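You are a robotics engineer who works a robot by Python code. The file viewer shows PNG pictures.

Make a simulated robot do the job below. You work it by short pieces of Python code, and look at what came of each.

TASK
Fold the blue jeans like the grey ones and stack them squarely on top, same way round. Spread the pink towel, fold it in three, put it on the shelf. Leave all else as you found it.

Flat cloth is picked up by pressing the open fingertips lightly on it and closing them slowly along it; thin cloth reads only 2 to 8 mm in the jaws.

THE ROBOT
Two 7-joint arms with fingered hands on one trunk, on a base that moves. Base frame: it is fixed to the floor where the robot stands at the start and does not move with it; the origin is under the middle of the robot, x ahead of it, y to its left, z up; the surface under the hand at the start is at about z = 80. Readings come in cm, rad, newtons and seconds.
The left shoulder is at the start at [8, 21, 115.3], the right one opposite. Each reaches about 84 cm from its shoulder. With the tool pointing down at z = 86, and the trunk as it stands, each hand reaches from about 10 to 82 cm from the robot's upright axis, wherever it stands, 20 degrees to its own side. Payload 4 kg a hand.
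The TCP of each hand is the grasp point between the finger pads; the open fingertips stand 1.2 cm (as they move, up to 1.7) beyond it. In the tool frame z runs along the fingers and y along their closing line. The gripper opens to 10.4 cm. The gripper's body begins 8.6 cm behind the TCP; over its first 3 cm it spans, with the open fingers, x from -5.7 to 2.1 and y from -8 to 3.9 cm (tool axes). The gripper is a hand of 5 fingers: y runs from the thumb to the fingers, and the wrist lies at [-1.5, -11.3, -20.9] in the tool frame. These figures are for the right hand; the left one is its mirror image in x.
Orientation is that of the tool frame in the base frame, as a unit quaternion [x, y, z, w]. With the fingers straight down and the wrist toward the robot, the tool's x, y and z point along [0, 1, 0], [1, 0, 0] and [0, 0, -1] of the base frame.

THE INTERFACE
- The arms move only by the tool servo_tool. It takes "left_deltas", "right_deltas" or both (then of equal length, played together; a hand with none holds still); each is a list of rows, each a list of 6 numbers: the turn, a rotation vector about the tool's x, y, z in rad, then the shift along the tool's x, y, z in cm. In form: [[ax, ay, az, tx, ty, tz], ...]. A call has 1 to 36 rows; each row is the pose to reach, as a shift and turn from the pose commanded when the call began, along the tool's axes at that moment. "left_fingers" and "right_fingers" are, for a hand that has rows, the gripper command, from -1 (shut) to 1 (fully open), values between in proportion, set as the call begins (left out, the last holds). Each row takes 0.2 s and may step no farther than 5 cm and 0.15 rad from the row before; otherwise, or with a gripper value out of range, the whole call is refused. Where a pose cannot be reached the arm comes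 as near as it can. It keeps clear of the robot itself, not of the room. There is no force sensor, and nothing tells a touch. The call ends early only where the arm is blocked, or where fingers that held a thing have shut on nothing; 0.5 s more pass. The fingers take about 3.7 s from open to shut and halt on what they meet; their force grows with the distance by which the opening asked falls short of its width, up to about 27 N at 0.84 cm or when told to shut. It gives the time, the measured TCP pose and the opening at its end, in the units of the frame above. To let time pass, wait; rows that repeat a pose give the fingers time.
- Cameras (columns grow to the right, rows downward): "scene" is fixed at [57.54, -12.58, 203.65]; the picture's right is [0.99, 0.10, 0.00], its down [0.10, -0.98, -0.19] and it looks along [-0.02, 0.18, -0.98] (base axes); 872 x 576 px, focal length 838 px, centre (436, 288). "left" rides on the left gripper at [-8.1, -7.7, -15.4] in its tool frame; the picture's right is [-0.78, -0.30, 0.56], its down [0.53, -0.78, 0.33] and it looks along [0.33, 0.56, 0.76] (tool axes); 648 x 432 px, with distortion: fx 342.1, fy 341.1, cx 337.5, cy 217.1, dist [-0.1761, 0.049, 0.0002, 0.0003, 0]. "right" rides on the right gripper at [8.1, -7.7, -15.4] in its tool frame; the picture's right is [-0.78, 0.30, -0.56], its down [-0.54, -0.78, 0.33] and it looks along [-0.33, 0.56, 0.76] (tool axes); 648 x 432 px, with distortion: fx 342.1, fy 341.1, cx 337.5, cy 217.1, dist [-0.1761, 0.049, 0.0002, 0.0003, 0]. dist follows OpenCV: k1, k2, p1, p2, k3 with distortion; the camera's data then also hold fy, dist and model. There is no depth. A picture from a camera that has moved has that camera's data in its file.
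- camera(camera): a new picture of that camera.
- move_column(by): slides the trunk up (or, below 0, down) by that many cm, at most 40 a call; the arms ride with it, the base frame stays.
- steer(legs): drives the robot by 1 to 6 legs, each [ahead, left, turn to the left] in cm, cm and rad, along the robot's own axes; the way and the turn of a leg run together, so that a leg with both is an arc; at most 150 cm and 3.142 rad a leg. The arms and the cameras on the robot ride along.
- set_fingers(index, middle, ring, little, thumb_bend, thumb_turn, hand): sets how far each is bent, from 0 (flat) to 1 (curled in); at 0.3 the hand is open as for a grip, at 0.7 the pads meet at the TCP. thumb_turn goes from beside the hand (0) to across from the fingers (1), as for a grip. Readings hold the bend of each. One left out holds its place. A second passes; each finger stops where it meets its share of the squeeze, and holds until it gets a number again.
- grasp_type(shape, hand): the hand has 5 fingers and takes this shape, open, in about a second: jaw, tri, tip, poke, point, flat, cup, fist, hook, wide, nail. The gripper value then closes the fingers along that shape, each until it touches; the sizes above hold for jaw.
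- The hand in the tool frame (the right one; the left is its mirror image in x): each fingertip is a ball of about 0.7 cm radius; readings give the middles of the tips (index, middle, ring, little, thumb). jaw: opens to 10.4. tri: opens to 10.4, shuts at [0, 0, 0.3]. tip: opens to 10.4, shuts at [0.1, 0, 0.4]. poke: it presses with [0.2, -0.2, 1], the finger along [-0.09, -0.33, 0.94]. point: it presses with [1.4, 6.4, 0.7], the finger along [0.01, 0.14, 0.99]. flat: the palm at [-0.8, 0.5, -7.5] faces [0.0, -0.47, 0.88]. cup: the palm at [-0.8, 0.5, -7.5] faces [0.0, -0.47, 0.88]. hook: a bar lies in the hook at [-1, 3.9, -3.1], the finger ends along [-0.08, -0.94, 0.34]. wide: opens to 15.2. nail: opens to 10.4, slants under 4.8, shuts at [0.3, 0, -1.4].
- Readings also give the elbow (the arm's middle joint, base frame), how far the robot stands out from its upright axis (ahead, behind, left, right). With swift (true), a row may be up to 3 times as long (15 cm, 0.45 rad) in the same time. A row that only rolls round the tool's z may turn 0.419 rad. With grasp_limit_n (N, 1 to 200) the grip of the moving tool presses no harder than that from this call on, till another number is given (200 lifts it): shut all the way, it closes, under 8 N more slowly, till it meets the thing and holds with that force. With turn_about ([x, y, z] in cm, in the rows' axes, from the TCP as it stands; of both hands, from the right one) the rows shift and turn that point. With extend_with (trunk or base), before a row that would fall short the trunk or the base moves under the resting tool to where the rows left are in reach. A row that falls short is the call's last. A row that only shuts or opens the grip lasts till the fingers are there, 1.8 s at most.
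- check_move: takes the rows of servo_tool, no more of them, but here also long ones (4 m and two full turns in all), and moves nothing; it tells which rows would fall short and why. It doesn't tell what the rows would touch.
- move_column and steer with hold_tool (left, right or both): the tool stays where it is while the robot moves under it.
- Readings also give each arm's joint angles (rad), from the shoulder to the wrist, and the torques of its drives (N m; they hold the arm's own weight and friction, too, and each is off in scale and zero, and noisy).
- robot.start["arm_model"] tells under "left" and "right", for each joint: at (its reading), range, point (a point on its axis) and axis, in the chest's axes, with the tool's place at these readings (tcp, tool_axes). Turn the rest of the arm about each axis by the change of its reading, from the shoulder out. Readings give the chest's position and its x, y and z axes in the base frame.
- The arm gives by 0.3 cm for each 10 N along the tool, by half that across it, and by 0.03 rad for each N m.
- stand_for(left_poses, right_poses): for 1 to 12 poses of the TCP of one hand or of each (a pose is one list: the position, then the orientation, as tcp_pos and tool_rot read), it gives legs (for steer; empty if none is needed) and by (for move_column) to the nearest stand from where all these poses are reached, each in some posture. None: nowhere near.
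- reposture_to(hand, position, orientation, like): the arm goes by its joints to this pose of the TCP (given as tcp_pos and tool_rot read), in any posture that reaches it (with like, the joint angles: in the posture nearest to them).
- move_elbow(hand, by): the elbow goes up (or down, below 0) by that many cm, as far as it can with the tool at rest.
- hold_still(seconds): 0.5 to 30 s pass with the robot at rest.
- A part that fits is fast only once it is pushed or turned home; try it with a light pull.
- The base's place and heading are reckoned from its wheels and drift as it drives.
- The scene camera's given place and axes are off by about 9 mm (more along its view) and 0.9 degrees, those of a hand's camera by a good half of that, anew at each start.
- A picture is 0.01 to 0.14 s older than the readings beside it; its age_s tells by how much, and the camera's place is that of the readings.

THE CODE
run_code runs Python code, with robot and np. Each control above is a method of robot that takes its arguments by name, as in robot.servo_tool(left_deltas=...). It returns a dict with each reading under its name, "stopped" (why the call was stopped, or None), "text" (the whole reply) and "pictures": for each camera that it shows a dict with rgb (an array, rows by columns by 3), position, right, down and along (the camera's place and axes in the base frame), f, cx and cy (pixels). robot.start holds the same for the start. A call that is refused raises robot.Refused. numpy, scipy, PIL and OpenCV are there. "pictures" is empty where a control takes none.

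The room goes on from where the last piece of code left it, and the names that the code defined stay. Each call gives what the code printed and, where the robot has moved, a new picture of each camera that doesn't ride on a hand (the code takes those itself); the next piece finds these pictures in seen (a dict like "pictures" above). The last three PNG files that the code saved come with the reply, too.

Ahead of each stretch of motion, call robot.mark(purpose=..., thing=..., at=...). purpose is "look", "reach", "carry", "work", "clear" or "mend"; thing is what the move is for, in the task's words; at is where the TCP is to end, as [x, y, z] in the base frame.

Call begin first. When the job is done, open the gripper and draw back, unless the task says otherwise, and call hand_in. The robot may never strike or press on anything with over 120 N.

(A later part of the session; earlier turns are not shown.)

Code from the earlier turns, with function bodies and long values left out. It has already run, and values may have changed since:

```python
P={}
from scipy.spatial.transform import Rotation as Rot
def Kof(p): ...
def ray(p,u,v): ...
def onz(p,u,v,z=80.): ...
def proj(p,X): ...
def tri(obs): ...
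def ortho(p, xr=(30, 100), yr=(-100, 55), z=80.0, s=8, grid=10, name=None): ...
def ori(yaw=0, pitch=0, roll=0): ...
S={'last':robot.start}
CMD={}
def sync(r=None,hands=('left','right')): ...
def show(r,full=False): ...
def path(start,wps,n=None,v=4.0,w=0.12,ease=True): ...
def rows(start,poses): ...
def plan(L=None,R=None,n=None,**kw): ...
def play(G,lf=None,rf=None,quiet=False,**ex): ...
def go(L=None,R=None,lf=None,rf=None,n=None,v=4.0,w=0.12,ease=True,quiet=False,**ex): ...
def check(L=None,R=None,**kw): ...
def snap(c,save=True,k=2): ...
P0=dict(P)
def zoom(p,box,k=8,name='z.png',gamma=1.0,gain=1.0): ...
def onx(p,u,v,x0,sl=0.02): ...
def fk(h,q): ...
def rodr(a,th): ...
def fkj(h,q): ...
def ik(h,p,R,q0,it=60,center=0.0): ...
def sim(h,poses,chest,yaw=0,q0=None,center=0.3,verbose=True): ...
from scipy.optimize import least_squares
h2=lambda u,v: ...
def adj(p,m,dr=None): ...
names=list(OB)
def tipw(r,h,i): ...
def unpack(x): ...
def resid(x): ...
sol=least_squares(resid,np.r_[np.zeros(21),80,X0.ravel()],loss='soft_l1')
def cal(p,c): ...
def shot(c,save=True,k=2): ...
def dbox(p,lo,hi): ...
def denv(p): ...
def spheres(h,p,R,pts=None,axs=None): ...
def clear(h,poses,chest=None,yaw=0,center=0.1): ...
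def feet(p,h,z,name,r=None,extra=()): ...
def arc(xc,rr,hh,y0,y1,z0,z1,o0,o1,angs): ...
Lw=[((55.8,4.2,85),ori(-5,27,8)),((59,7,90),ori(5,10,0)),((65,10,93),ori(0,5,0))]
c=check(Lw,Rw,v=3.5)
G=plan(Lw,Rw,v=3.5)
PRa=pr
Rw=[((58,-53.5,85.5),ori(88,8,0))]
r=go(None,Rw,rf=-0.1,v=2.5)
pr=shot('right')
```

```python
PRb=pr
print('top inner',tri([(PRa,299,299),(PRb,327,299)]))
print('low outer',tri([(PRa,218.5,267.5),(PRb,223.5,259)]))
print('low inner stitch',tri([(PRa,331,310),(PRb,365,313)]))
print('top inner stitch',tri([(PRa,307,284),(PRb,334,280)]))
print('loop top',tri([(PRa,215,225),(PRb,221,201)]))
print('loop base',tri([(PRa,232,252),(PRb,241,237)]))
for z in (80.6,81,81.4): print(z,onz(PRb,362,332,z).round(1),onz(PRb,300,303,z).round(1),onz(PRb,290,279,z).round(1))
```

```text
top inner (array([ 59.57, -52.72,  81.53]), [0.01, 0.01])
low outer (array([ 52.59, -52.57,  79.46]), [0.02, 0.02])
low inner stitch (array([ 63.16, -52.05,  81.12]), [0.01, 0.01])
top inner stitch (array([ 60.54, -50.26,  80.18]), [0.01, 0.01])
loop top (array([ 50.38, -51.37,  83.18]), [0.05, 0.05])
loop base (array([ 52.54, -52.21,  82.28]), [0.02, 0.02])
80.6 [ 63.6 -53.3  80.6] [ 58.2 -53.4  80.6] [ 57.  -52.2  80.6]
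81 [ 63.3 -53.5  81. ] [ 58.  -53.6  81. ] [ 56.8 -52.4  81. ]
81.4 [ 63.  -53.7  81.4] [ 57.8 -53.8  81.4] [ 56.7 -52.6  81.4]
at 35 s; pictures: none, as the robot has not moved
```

```python
def toolcam(h):
    p=P0[h]; R=Rot.from_quat(robot.start[h+'_tool_rot']); t=np.array(robot.start[h+'_tcp_pos']); q=dict(p)
    q['position']=R.inv().apply(p['position']-t)
    for k in ('right','down','along'): q[k]=R.inv().apply(p[k])
    return q
TC={h:toolcam(h) for h in ('left','right')}
TIP=[('right',[0.6,3.34,0.47],h2(709,471)),('right',[-1.13,3.31,0.36],h2(750,498)),('right',[-2.67,3.34,0.04],h2(796,520)),('right',[0.57,3.02,0.37],(352,239)),('right',[-1.1,3.17,0.36],(373,253)),
     ('left',[-0.57,3.24,0.44],h2(658,451)),('left',[1.06,3.24,0.47],h2(613,479)),('left',[2.76,3.49,-0.01],h2(567,499)),('left',[-0.61,2.54,0.4],h2(667,474)),('left',[1.08,2.54,0.4],h2(624,503))]
def resid2(x):
    out=list(resid(x)); Mx,_,z_,_=unpack(x)
    for h,t,uv in TIP: out+=list((np.array(proj(adj(TC[h],Mx[h]),t))-uv)/2.5)
    out.append((z_-80.1)/0.08)
    return np.array(out)
sol=least_squares(resid2,sol.x,loss='soft_l1')
M,dr,zt,X=unpack(sol.x); DR=dr.copy(); print({k:v.round(3) for k,v in M.items()},dr.round(3),'zt',zt,'rms',np.sqrt(np.mean(sol.fun**2)))
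print(sol.fun[-21:].round(1))
for n,Xn in zip(names,X): print(n,Xn.round(1),end='; ')
PRb=cal(P['right'],'right')
print(); print('top inner',onz(PRb,327,299,81.4).round(1),'low inner',onz(PRb,362,332,80.7).round(1),'low outer',onz(PRb,223.5,259,80.7).round(1))
```

```text
{'scene': array([ 0.007, -0.006, -0.004, -0.322, -0.748, -1.795]), 'left': array([-0.001, -0.   ,  0.001,  0.247,  0.236,  0.278]), 'right': array([-0.   , -0.002, -0.008, -0.593, -0.315,  0.397])} [ 0.077 -0.207  0.002] zt 80.11488730491736 rms 0.6382433017691953
[-0.7 -0.3  0.1  0.1 -0.5  0.   0.2 -0.2  0.4 -0.9  0.2  0.7  1.1  0.7
 -0.1  0.  -0.2 -0.4 -0.3 -0.4  0.2]
A [59.7 10.9 80.9]; B [84.8 10.4 80.8]; C [71.7 -6.1 80.7]; D [71.9  5.7 80.7]; E [59.5  8.1 80.6]; F [84.8  7.7 80.8]; tG [45.8 46.9 80.1]; tH [ 97.9 -90.   80.1]; I [ 89.6 -54.   81.1]; J [ 78.9 -53.7  80.8]; K [ 62.6 -53.5  81. ]; g_hem [ 84.2 -56.7  83.8]; g_wr [ 71.7 -75.7  84.3]; g_bl [ 73.9 -63.5  84.9]; g_br [ 74.8 -75.5  84.1]; g_fl [ 92.3 -56.5  84.1]; g_nl [ 69.4 -58.8  83.5]; s_c [ 77.9  44.3 106. ]; s_b [100.5  42.3 106.1]; s_t [100.6  42.4 112. ]; s_f [ 80.8  44.3 112.1]; 
top inner [ 59.1 -52.6  81.4] low inner [ 62.9 -53.2  80.7] low outer [ 52.  -53.1  80.7]
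at 35 s; pictures: none, as the robot has not moved
```

```python
robot.mark(purpose='mend',thing='blue jeans',at=[61,-51.8,82.6])
O=ori(88,5,0)
go(None,[((57.4,-51.1,82.1),O)],n=3,quiet=True)
r=go(None,[((57.4,-51.1,81.85),O)],n=1,rf=-1); show(r,True)
p1=shot('right',save=False)
r=go(None,[((57.6,-51.2,83.4),O)],n=2); print(r['right_fingertips'])
pr=shot('right'); zoom(p1,(170,170,420,380),5,'z.png',gamma=0.65,gain=1.3)
```

```text
t 36.7 stopped None base [15.42, -21.16, -0.005] chest [15.76, -20.98, 115.41] out [55.0, 27.0, 57.0, 48.0]
  left [64.86, 10.01, 93.09] w 3.55 elbow [28.6, 28.7, 122.3] q [1.339, 1.785, -1.817, 1.953, 1.094, -0.707, 0.923]
  right [57.24, -51.16, 81.9] w 3.0 elbow [53.1, -40.1, 118.8] q [-0.019, 1.644, 2.185, 1.396, -1.566, -1.693, -2.887]
  err right [-0.16 -0.06  0.05] 0.005
t 36.7 stopped None base [15.42, -21.16, -0.005] chest [15.76, -20.98, 115.41] out [55.0, 27.0, 57.0, 48.0]
  left [64.86, 10.01, 93.09] w 3.55 elbow [28.6, 28.7, 122.3] q [1.339, 1.785, -1.817, 1.953, 1.094, -0.707, 0.923]
    tips [[-0.61, 2.54, 0.4], [1.08, 2.54, 0.4], [2.77, 2.56, -0.02], [4.38, 2.73, -1.24], [0.06, -2.72, 0.29]] bend [0.56, 0.56, 0.56, 0.56, 0.56, 1.0] tau [0.99, 9.94, 4.73, -0.15, -0.45, 0.33, 0.0]
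  right [57.24, -51.16, 81.9] w 3.0 elbow [53.1, -40.1, 118.8] q [-0.019, 1.644, 2.185, 1.396, -1.566, -1.693, -2.887]
    tips [[0.58, 2.19, 0.43], [-1.14, 2.24, 0.38], [-2.83, 2.41, -0.01], [-4.32, 2.51, -1.25], [-0.01, -2.32, 0.36]] bend [0.58, 0.57, 0.58, 0.58, 0.59, 1.0] tau [0.19, 12.91, -2.63, -0.03, 0.17, -1.05, 0.05]
t 38.1 stopped None base [15.42, -21.16, -0.005] chest [15.75, -20.99, 115.41] out [55.0, 27.0, 57.0, 49.0]
  left [64.85, 10.01, 93.09] w 3.55 elbow [28.6, 28.7, 122.3] q [1.339, 1.787, -1.817, 1.953, 1.094, -0.707, 0.923]
  right [57.48, -51.32, 83.41] w 0.0 elbow [53.0, -40.1, 119.9] q [-0.019, 1.682, 2.175, 1.405, -1.593, -1.709, -2.873]
  err right [-0.12 -0.12  0.01] 0.005
[[0.58, 0.41, 0.51], [-1.03, 0.19, 0.4], [-2.74, 0.59, -0.07], [-4.2, 0.32, -1.22], [-0.03, -0.91, 0.45]]
at 38 s; pictures: scene, right.png, z.png
```

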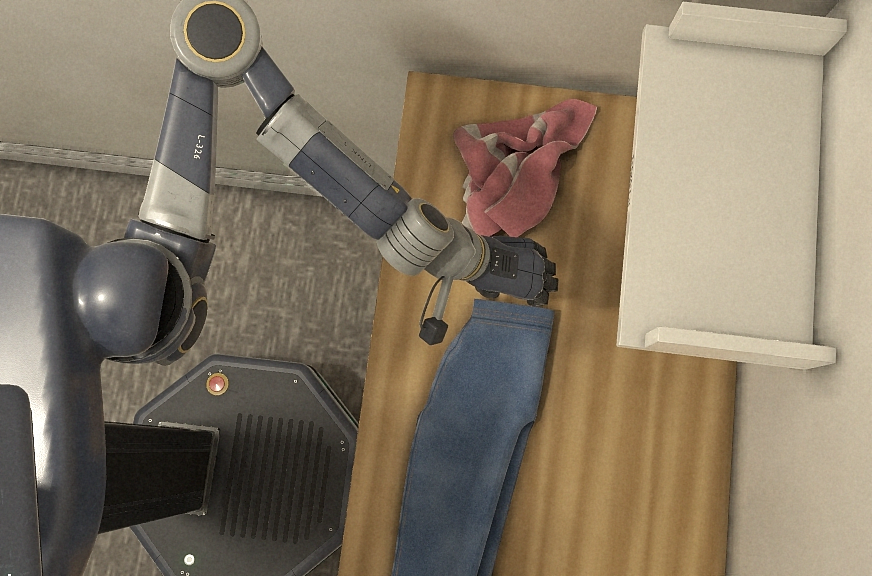

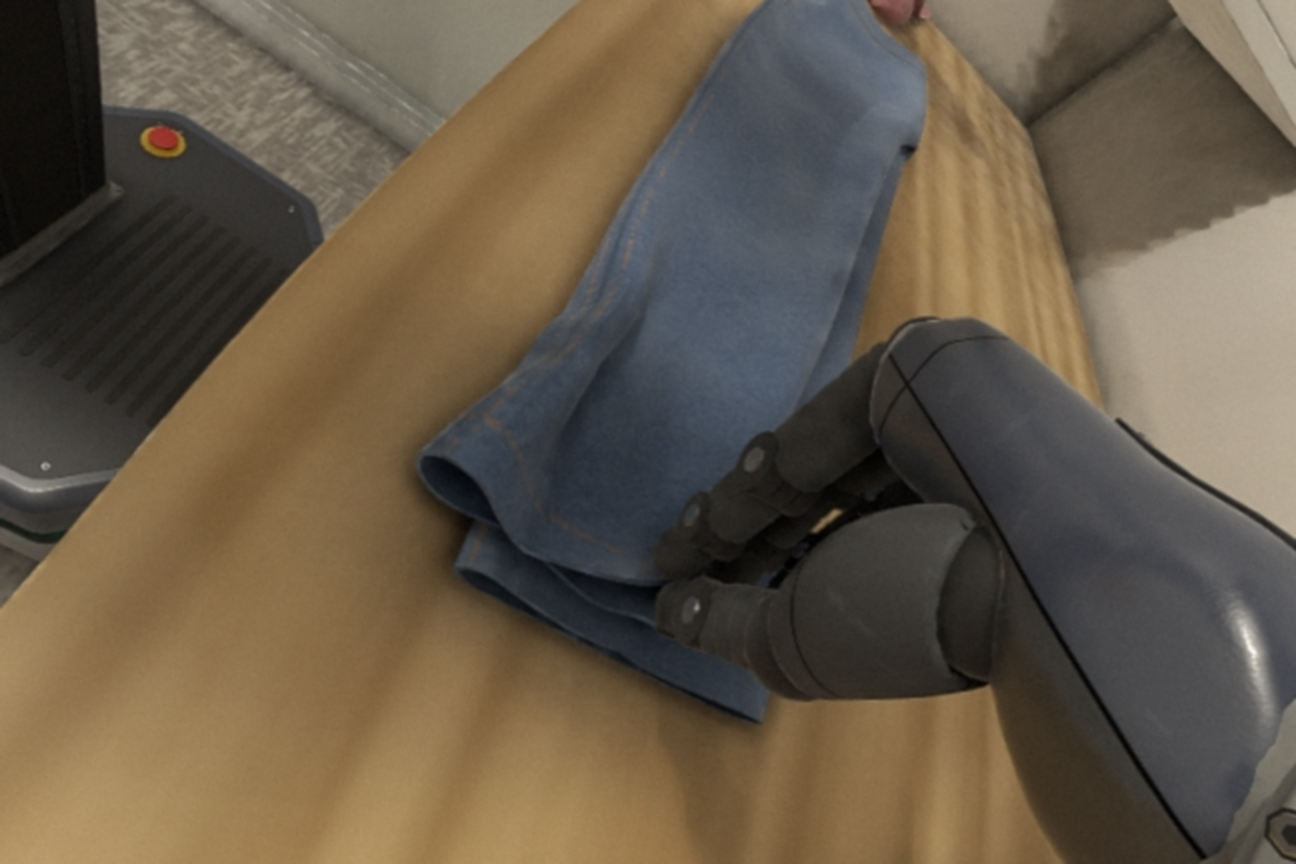

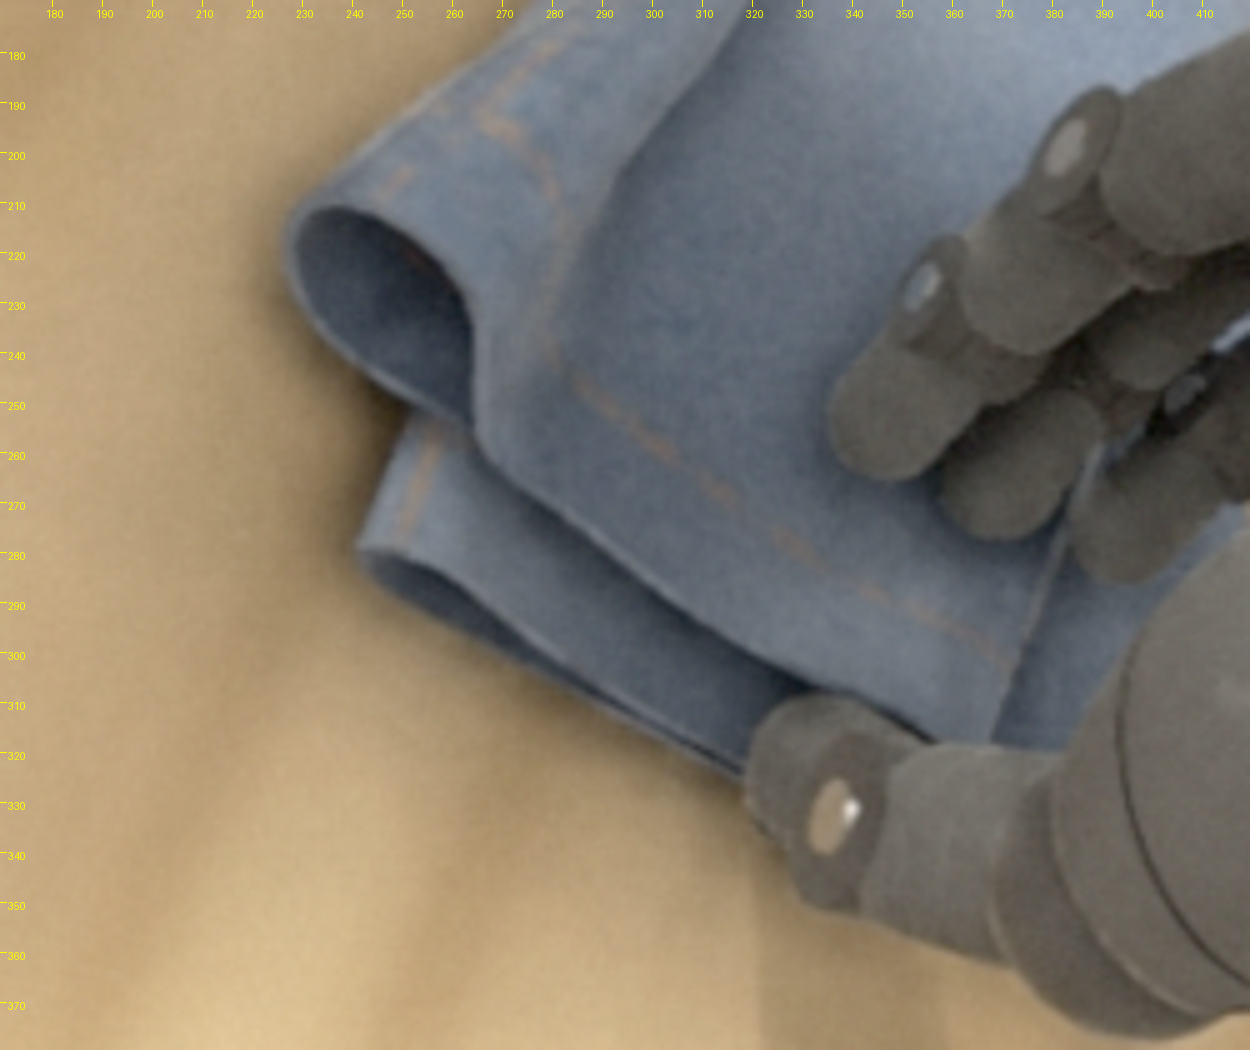

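```python
r=go(None,[((60,-51.8,83.4),O),((61.3,-52,82.6),O)],v=1.2); print(r['right_fingertips'])
pr=shot('right')
```

```text
t 40.2 stopped None base [15.42, -21.16, -0.005] chest [15.77, -21.0, 115.41] out [55.0, 27.0, 57.0, 50.0]
  left [64.87, 10.0, 93.09] w 3.55 elbow [28.6, 28.7, 122.3] q [1.339, 1.787, -1.817, 1.953, 1.094, -0.707, 0.923]
  right [61.23, -52.1, 82.64] w 0.0 elbow [53.2, -41.2, 118.5] q [0.019, 1.635, 2.173, 1.223, -1.562, -1.705, -2.749]
  err right [-0.07 -0.1   0.04] 0.004
[[0.56, -0.16, 0.22], [-1.01, 0.74, 0.44], [-2.78, 0.01, -0.08], [-4.17, 0.21, -1.25], [-0.13, -0.03, 0.27]]
at 40 s; pictures: scene, right.png
```

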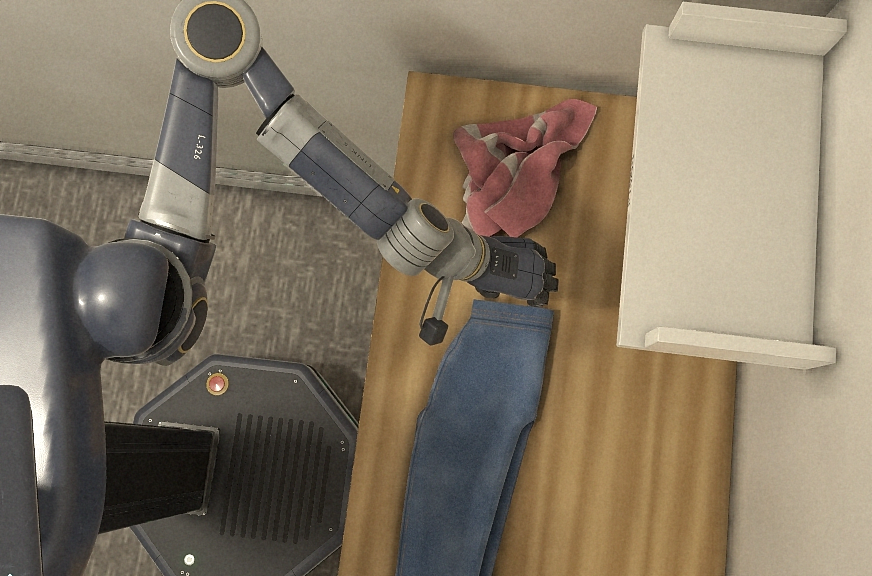

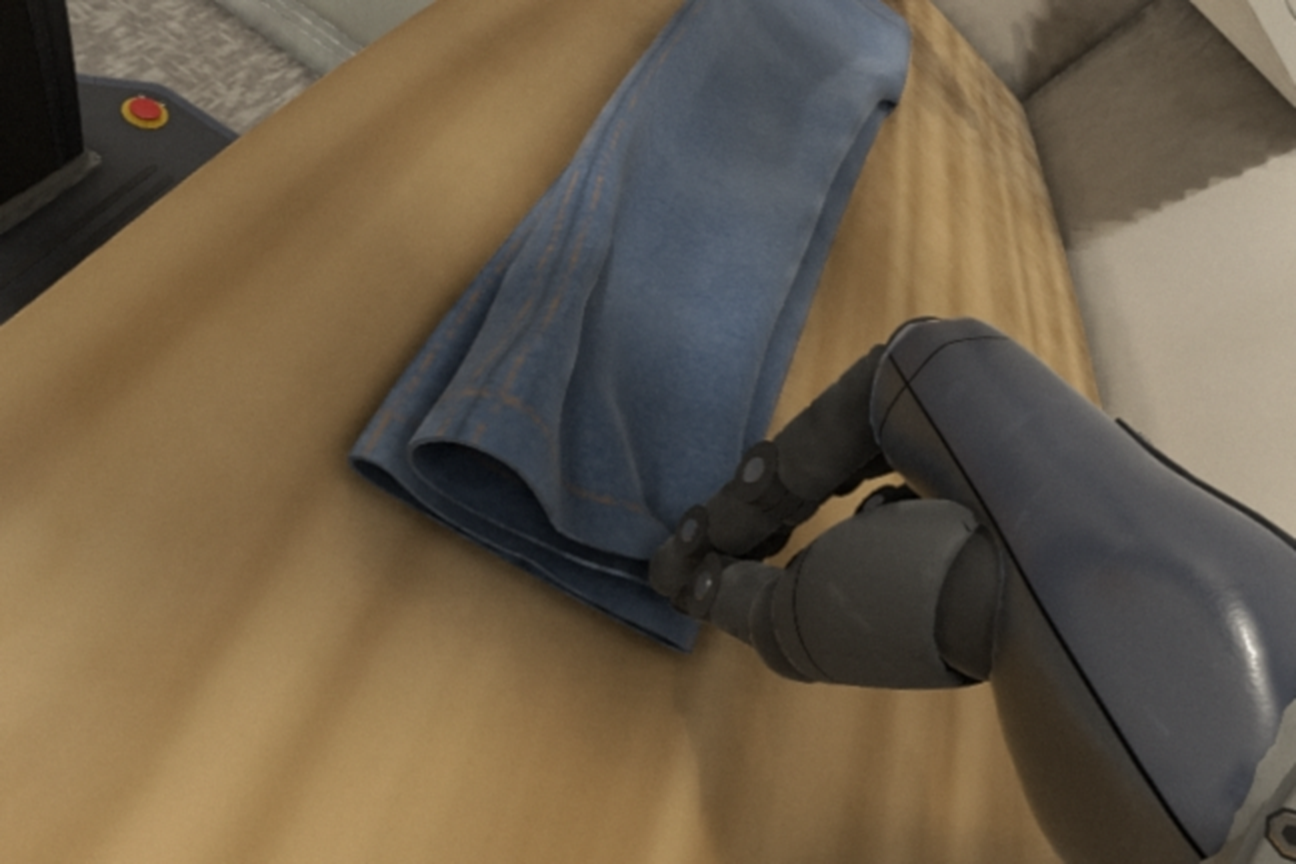

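```python
r=go(None,[((61.3,-52,82.6),O)],n=1,rf=0.15,quiet=True); print(r['right_gripper_width'],r['time_s'])
robot.mark(purpose='reach',thing='blue jeans',at=[57.3,-51.3,81.9])
r=go(None,[((60.5,-52.3,84.6),O),((57.3,-52,84.8),ori(88,10,0))],v=2.5); print(r['right_fingertips'])
pr=shot('right'); ortho(pr,(42,80),(-62,-10),z=81.5,s=20,grid=5,name='o2.png')
```

```text
5.79 41.4
t 42.5 stopped None base [15.42, -21.16, -0.005] chest [15.74, -21.0, 115.35] out [55.0, 27.0, 57.0, 51.0]
  left [64.85, 10.0, 93.1] w 3.55 elbow [28.6, 28.7, 122.3] q [1.339, 1.789, -1.815, 1.953, 1.098, -0.709, 0.922]
  right [57.21, -52.1, 84.87] w 5.81 elbow [53.0, -42.2, 119.9] q [0.052, 1.684, 2.175, 1.356, -1.614, -1.806, -2.875]
  err right [-0.09 -0.1   0.07] 0.003
[[0.59, 3.62, 0.4], [-1.06, 3.74, 0.36], [-2.72, 3.76, 0.01], [-4.32, 4.0, -1.23], [0.03, -3.73, 0.33]]
at 42 s; pictures: scene, right.png, o2.png
```

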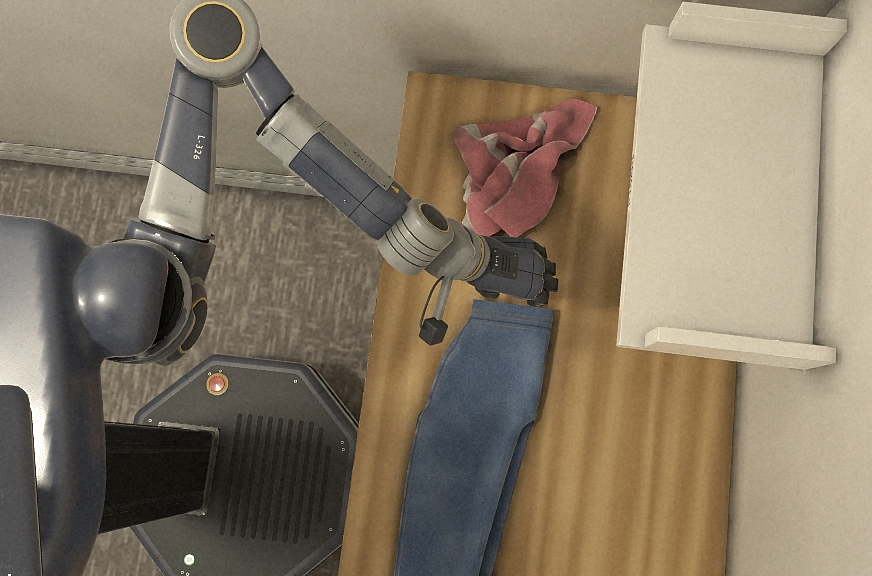

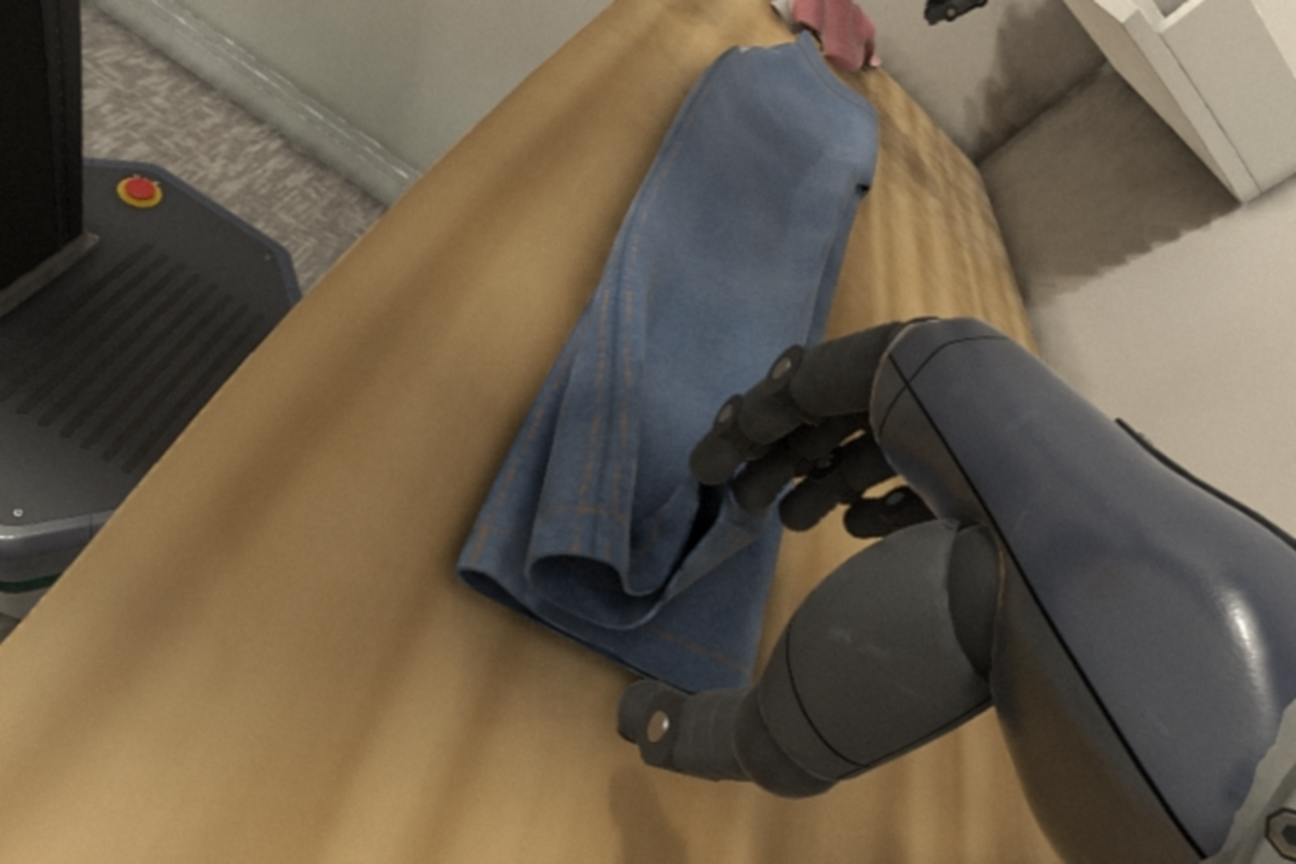

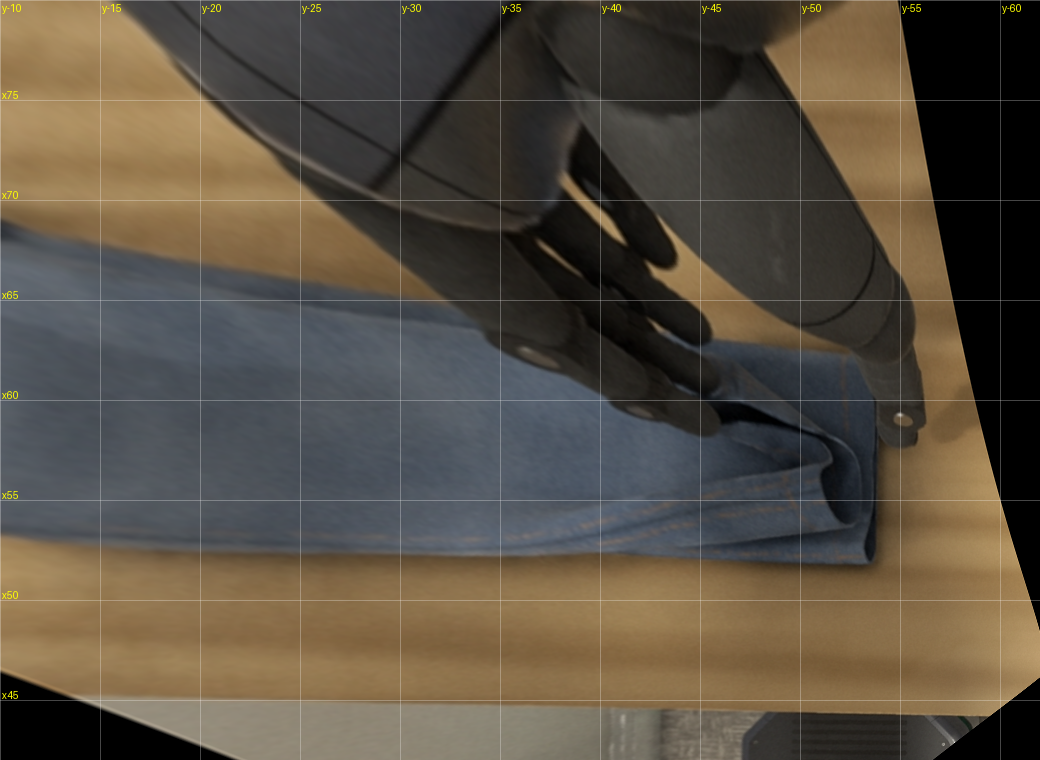

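```python
zoom(pr,(250,190,430,360),7,'z.png',gamma=0.6,gain=1.5)
print([tipw(S['last'],'right',i).round(1) for i in range(5)])
```

```text
[array([ 56.8, -48.4,  85.1]), array([ 58.4, -48.4,  85.2]), array([ 60.1, -48.5,  85.5]), array([ 61.7, -48.5,  86.8]), array([ 57. , -55.7,  83.9])]
at 42 s; pictures: z.png
```

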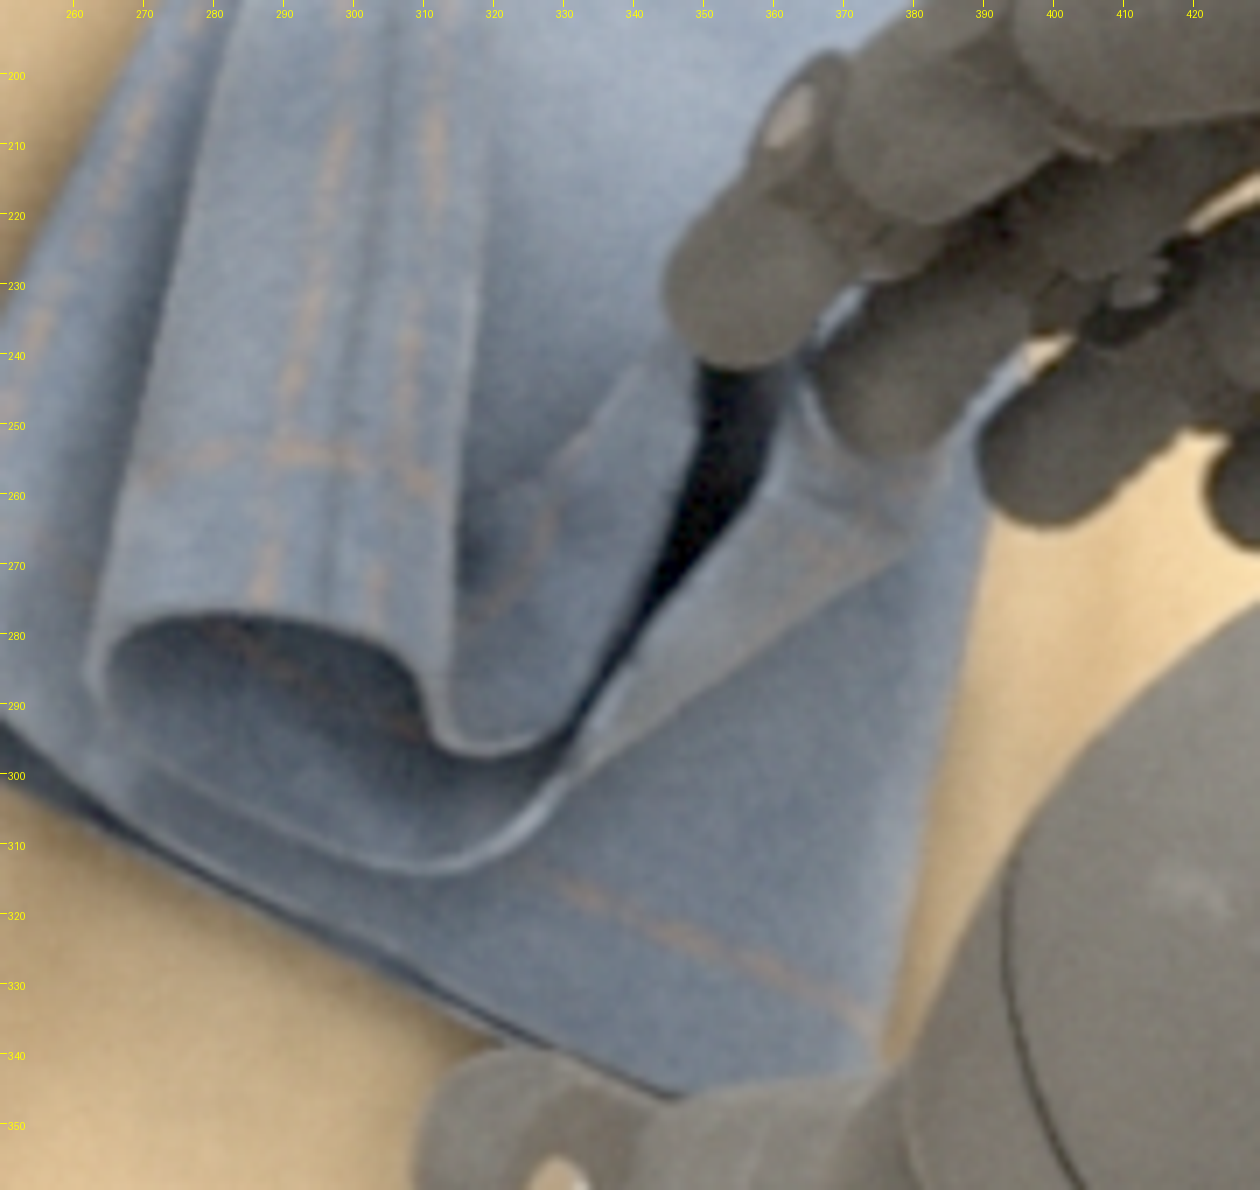

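```python
robot.mark(purpose='mend',thing='blue jeans',at=[61,-58.5,86])
O=ori(88,10,0)
r=go(None,[((60,-54.8,84.2),O),((61.2,-57,83.4),O)],v=1.5)
pr=shot('right'); zoom(pr,(220,120,450,330),5,'z.png',gamma=0.6,gain=1.5)
```

```text
t 44.5 stopped None base [15.42, -21.16, -0.005] chest [15.76, -21.02, 115.4] out [55.0, 27.0, 57.0, 56.0]
  left [64.86, 9.98, 93.1] w 3.55 elbow [28.6, 28.7, 122.3] q [1.339, 1.787, -1.817, 1.953, 1.094, -0.707, 0.923]
  right [61.11, -57.03, 83.48] w 5.81 elbow [52.9, -47.4, 117.2] q [0.227, 1.592, 2.182, 1.018, -1.6, -1.824, -2.726]
  err right [-0.09 -0.03  0.08] 0.004
at 45 s; pictures: scene, right.png, z.png
```

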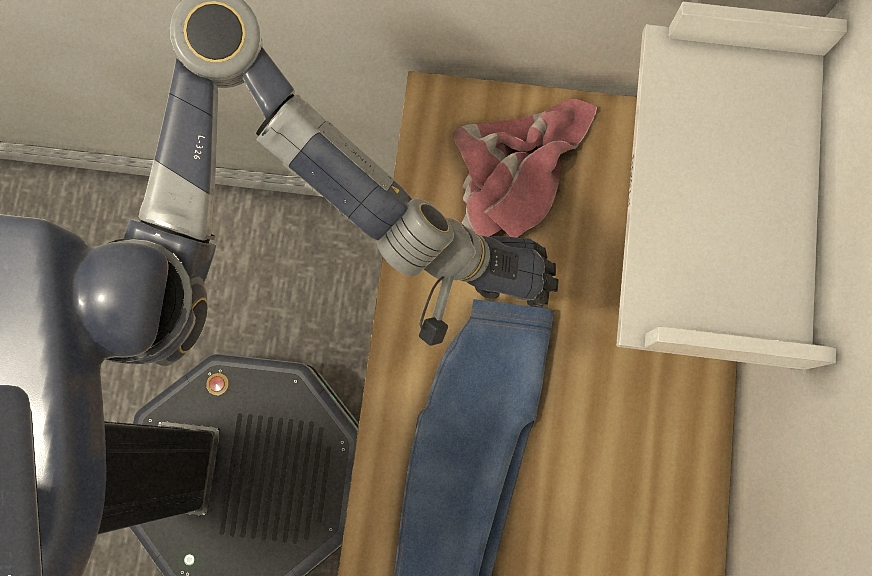

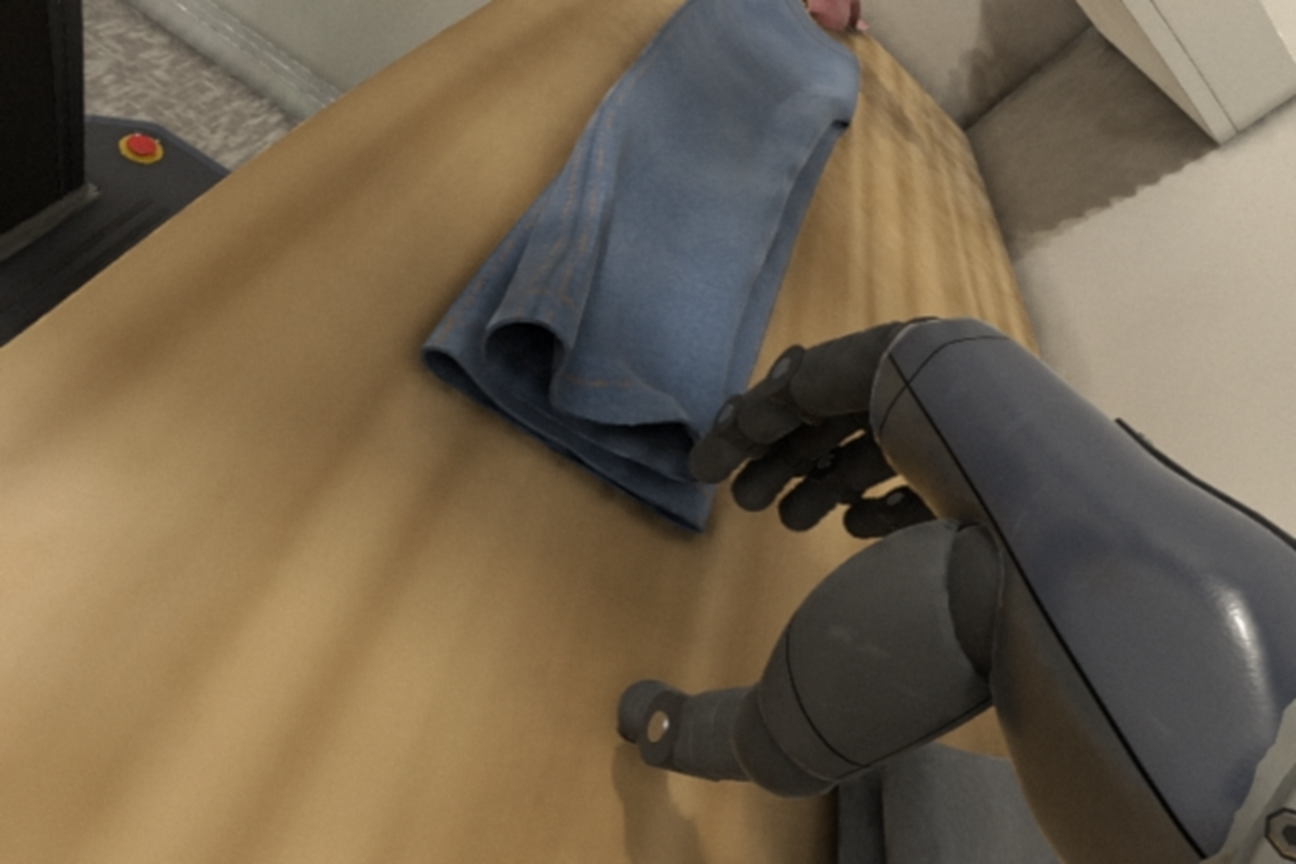

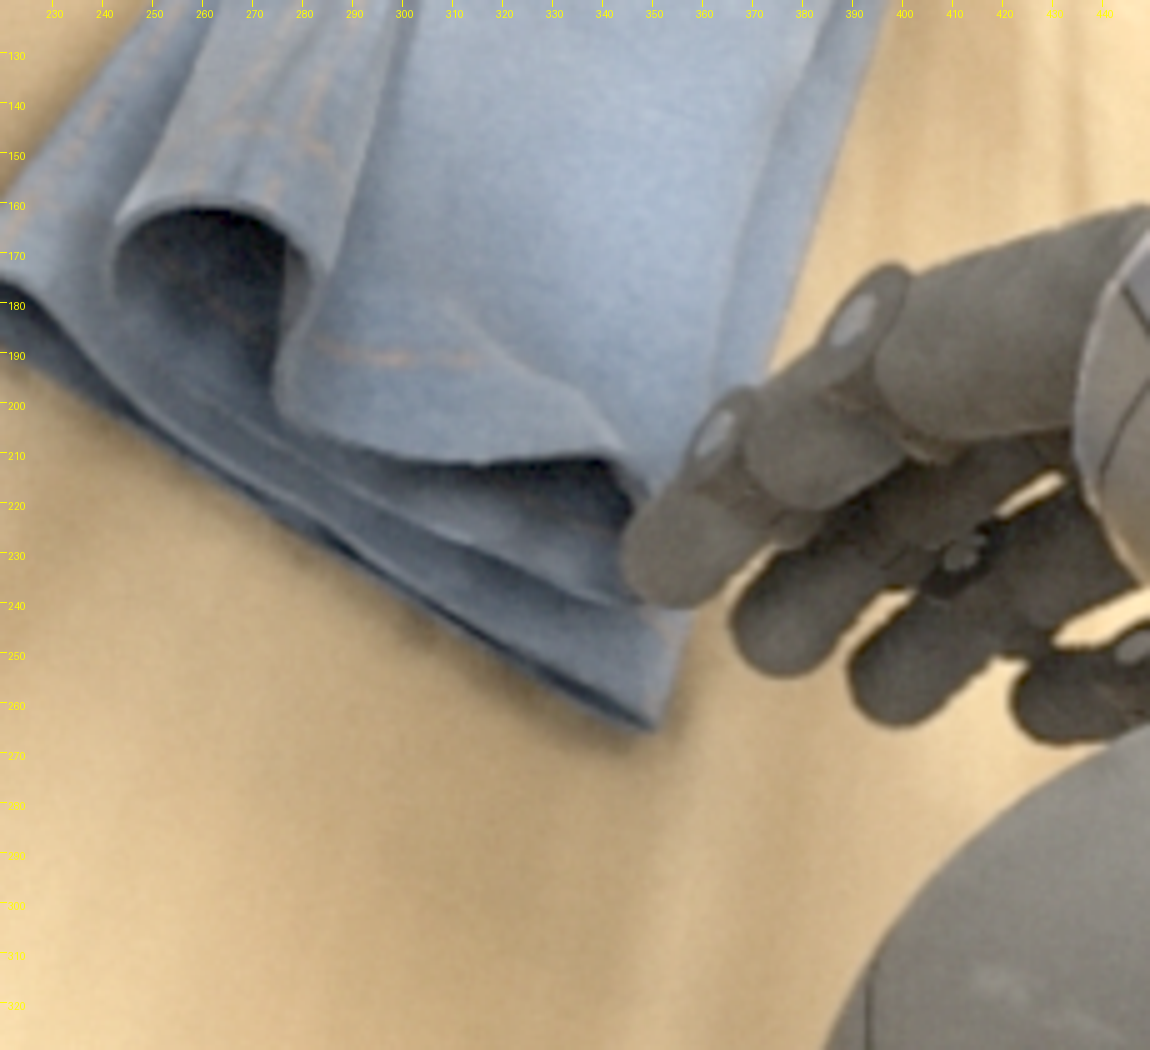

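```python
robot.mark(purpose='reach',thing='blue jeans',at=[57.6,-50.7,81.3])
O=ori(88,12,0)
r=go(None,[((60,-55.5,85.8),O),((57.7,-51.2,85.3),O),((57.6,-50.8,81.7),O)],v=2.5); print([tipw(r,'right',i).round(2) for i in (0,1,4)])
p1=shot('right',save=False); zoom(p1,(200,150,450,400),4,'z.png',gamma=0.6,gain=1.5)
def close(h,dz=0.0,val=-1,lim=None,k=4,dxy=(0,0)):
    H=[h] if isinstance(h,str) else list(h); G={}
    for x in H:
        p,R=CMD[x]; d=np.array([dxy[0],dxy[1],dz]); G[x]=([(p+d*(i+1)/k,R) for i in range(k)] if np.any(d) else [])+[(p+d,R)]
    ex={} if lim is None else {'grasp_limit_n':lim}
    r=play(G,lf=val if 'left' in H else None,rf=val if 'right' in H else None,quiet=True,**ex)
    for x in H: print(x,'t',r['time_s'],'w',r[x+'_gripper_width'],'err',(np.array(r[x+'_tcp_pos'])-CMD[x][0]).round(2),r[x+'_fingertips'])
    return r
```

```text
t 46.2 stopped None base [15.42, -21.16, -0.005] chest [15.69, -20.96, 115.38] out [55.0, 27.0, 57.0, 50.0]
  left [64.81, 10.03, 93.11] w 3.55 elbow [28.6, 28.7, 122.3] q [1.339, 1.787, -1.817, 1.953, 1.096, -0.707, 0.922]
  right [57.47, -50.82, 81.92] w 5.83 elbow [53.3, -42.5, 118.0] q [0.059, 1.616, 2.229, 1.316, -1.571, -1.768, -2.878]
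  err right [-0.13 -0.02  0.22] 0.008
[array([ 56.99, -47.13,  82.26]), array([ 58.66, -47.12,  82.32]), array([ 57.31, -54.4 ,  80.85])]
at 46 s; pictures: scene, z.png
```

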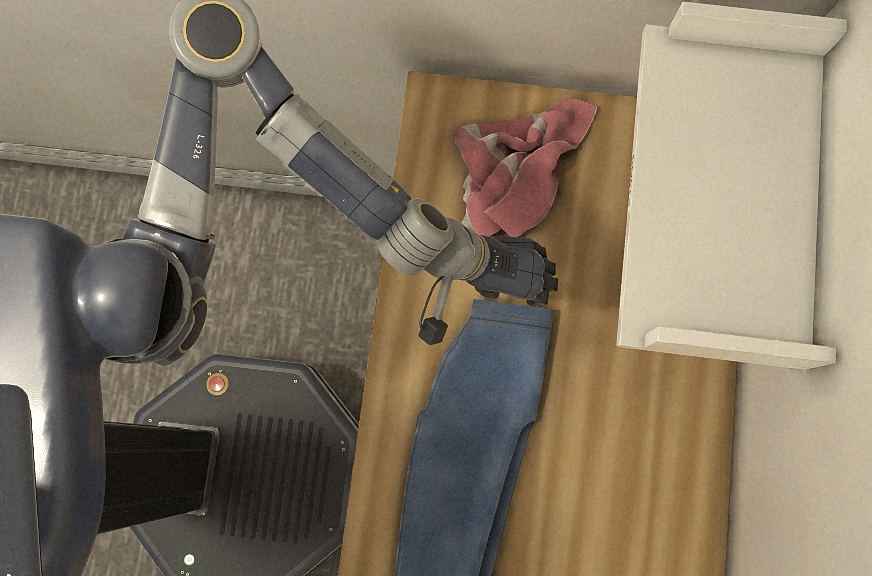

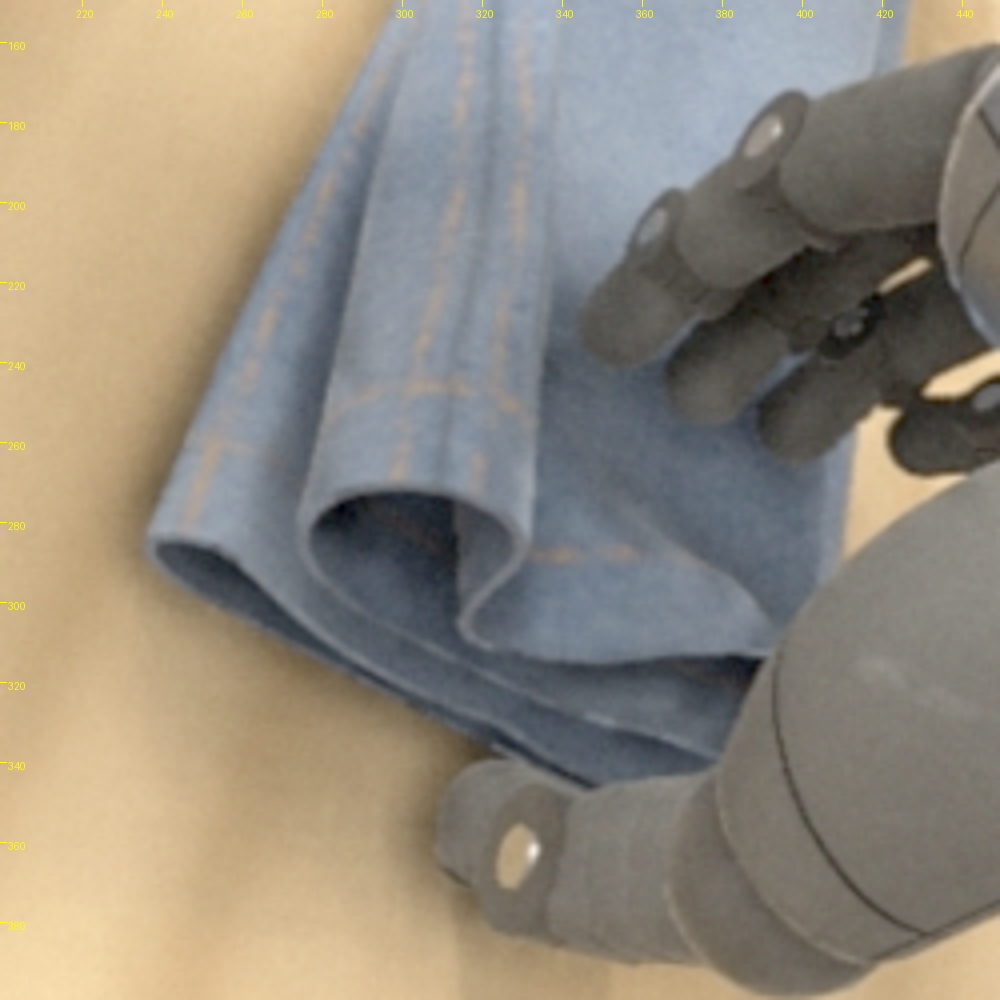

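```python
r=close('right',dz=-0.55,lim=16)
p1=shot('right',save=False); zoom(p1,(200,150,450,400),4,'z.png',gamma=0.6,gain=1.5)
robot.mark(purpose='work',thing='blue jeans',at=[58.3,-23.5,85])
r=go(None,[((57.6,-49.5,85.5),ori(88,6,0))],v=2); print(r['right_fingertips'])
pr=shot('right')
```

```text
right t 47.6 w 3.5 err [-0.06 -0.18  0.62] [[0.55, 1.68, 0.42], [-1.17, 1.72, 0.42], [-2.7, 2.02, -0.06], [-4.33, 1.93, -1.21], [-0.08, -3.45, 0.13]]
t 49.0 stopped None base [15.42, -21.15, -0.005] chest [15.76, -20.96, 115.45] out [55.0, 27.0, 57.0, 47.0]
  left [64.86, 10.02, 93.08] w 3.55 elbow [28.6, 28.7, 122.3] q [1.339, 1.785, -1.817, 1.951, 1.093, -0.707, 0.923]
  right [57.49, -49.46, 85.54] w 0.1 elbow [52.5, -38.5, 121.7] q [-0.072, 1.742, 2.166, 1.466, -1.606, -1.728, -2.855]
  err right [-0.11  0.04  0.04] 0.005
[[0.57, 0.07, 0.35], [-1.13, 0.19, 0.35], [-2.75, 0.42, 0.0], [-4.37, 0.36, -1.18], [0.05, -1.71, 0.29]]
at 49 s; pictures: scene, z.png, right.png
```

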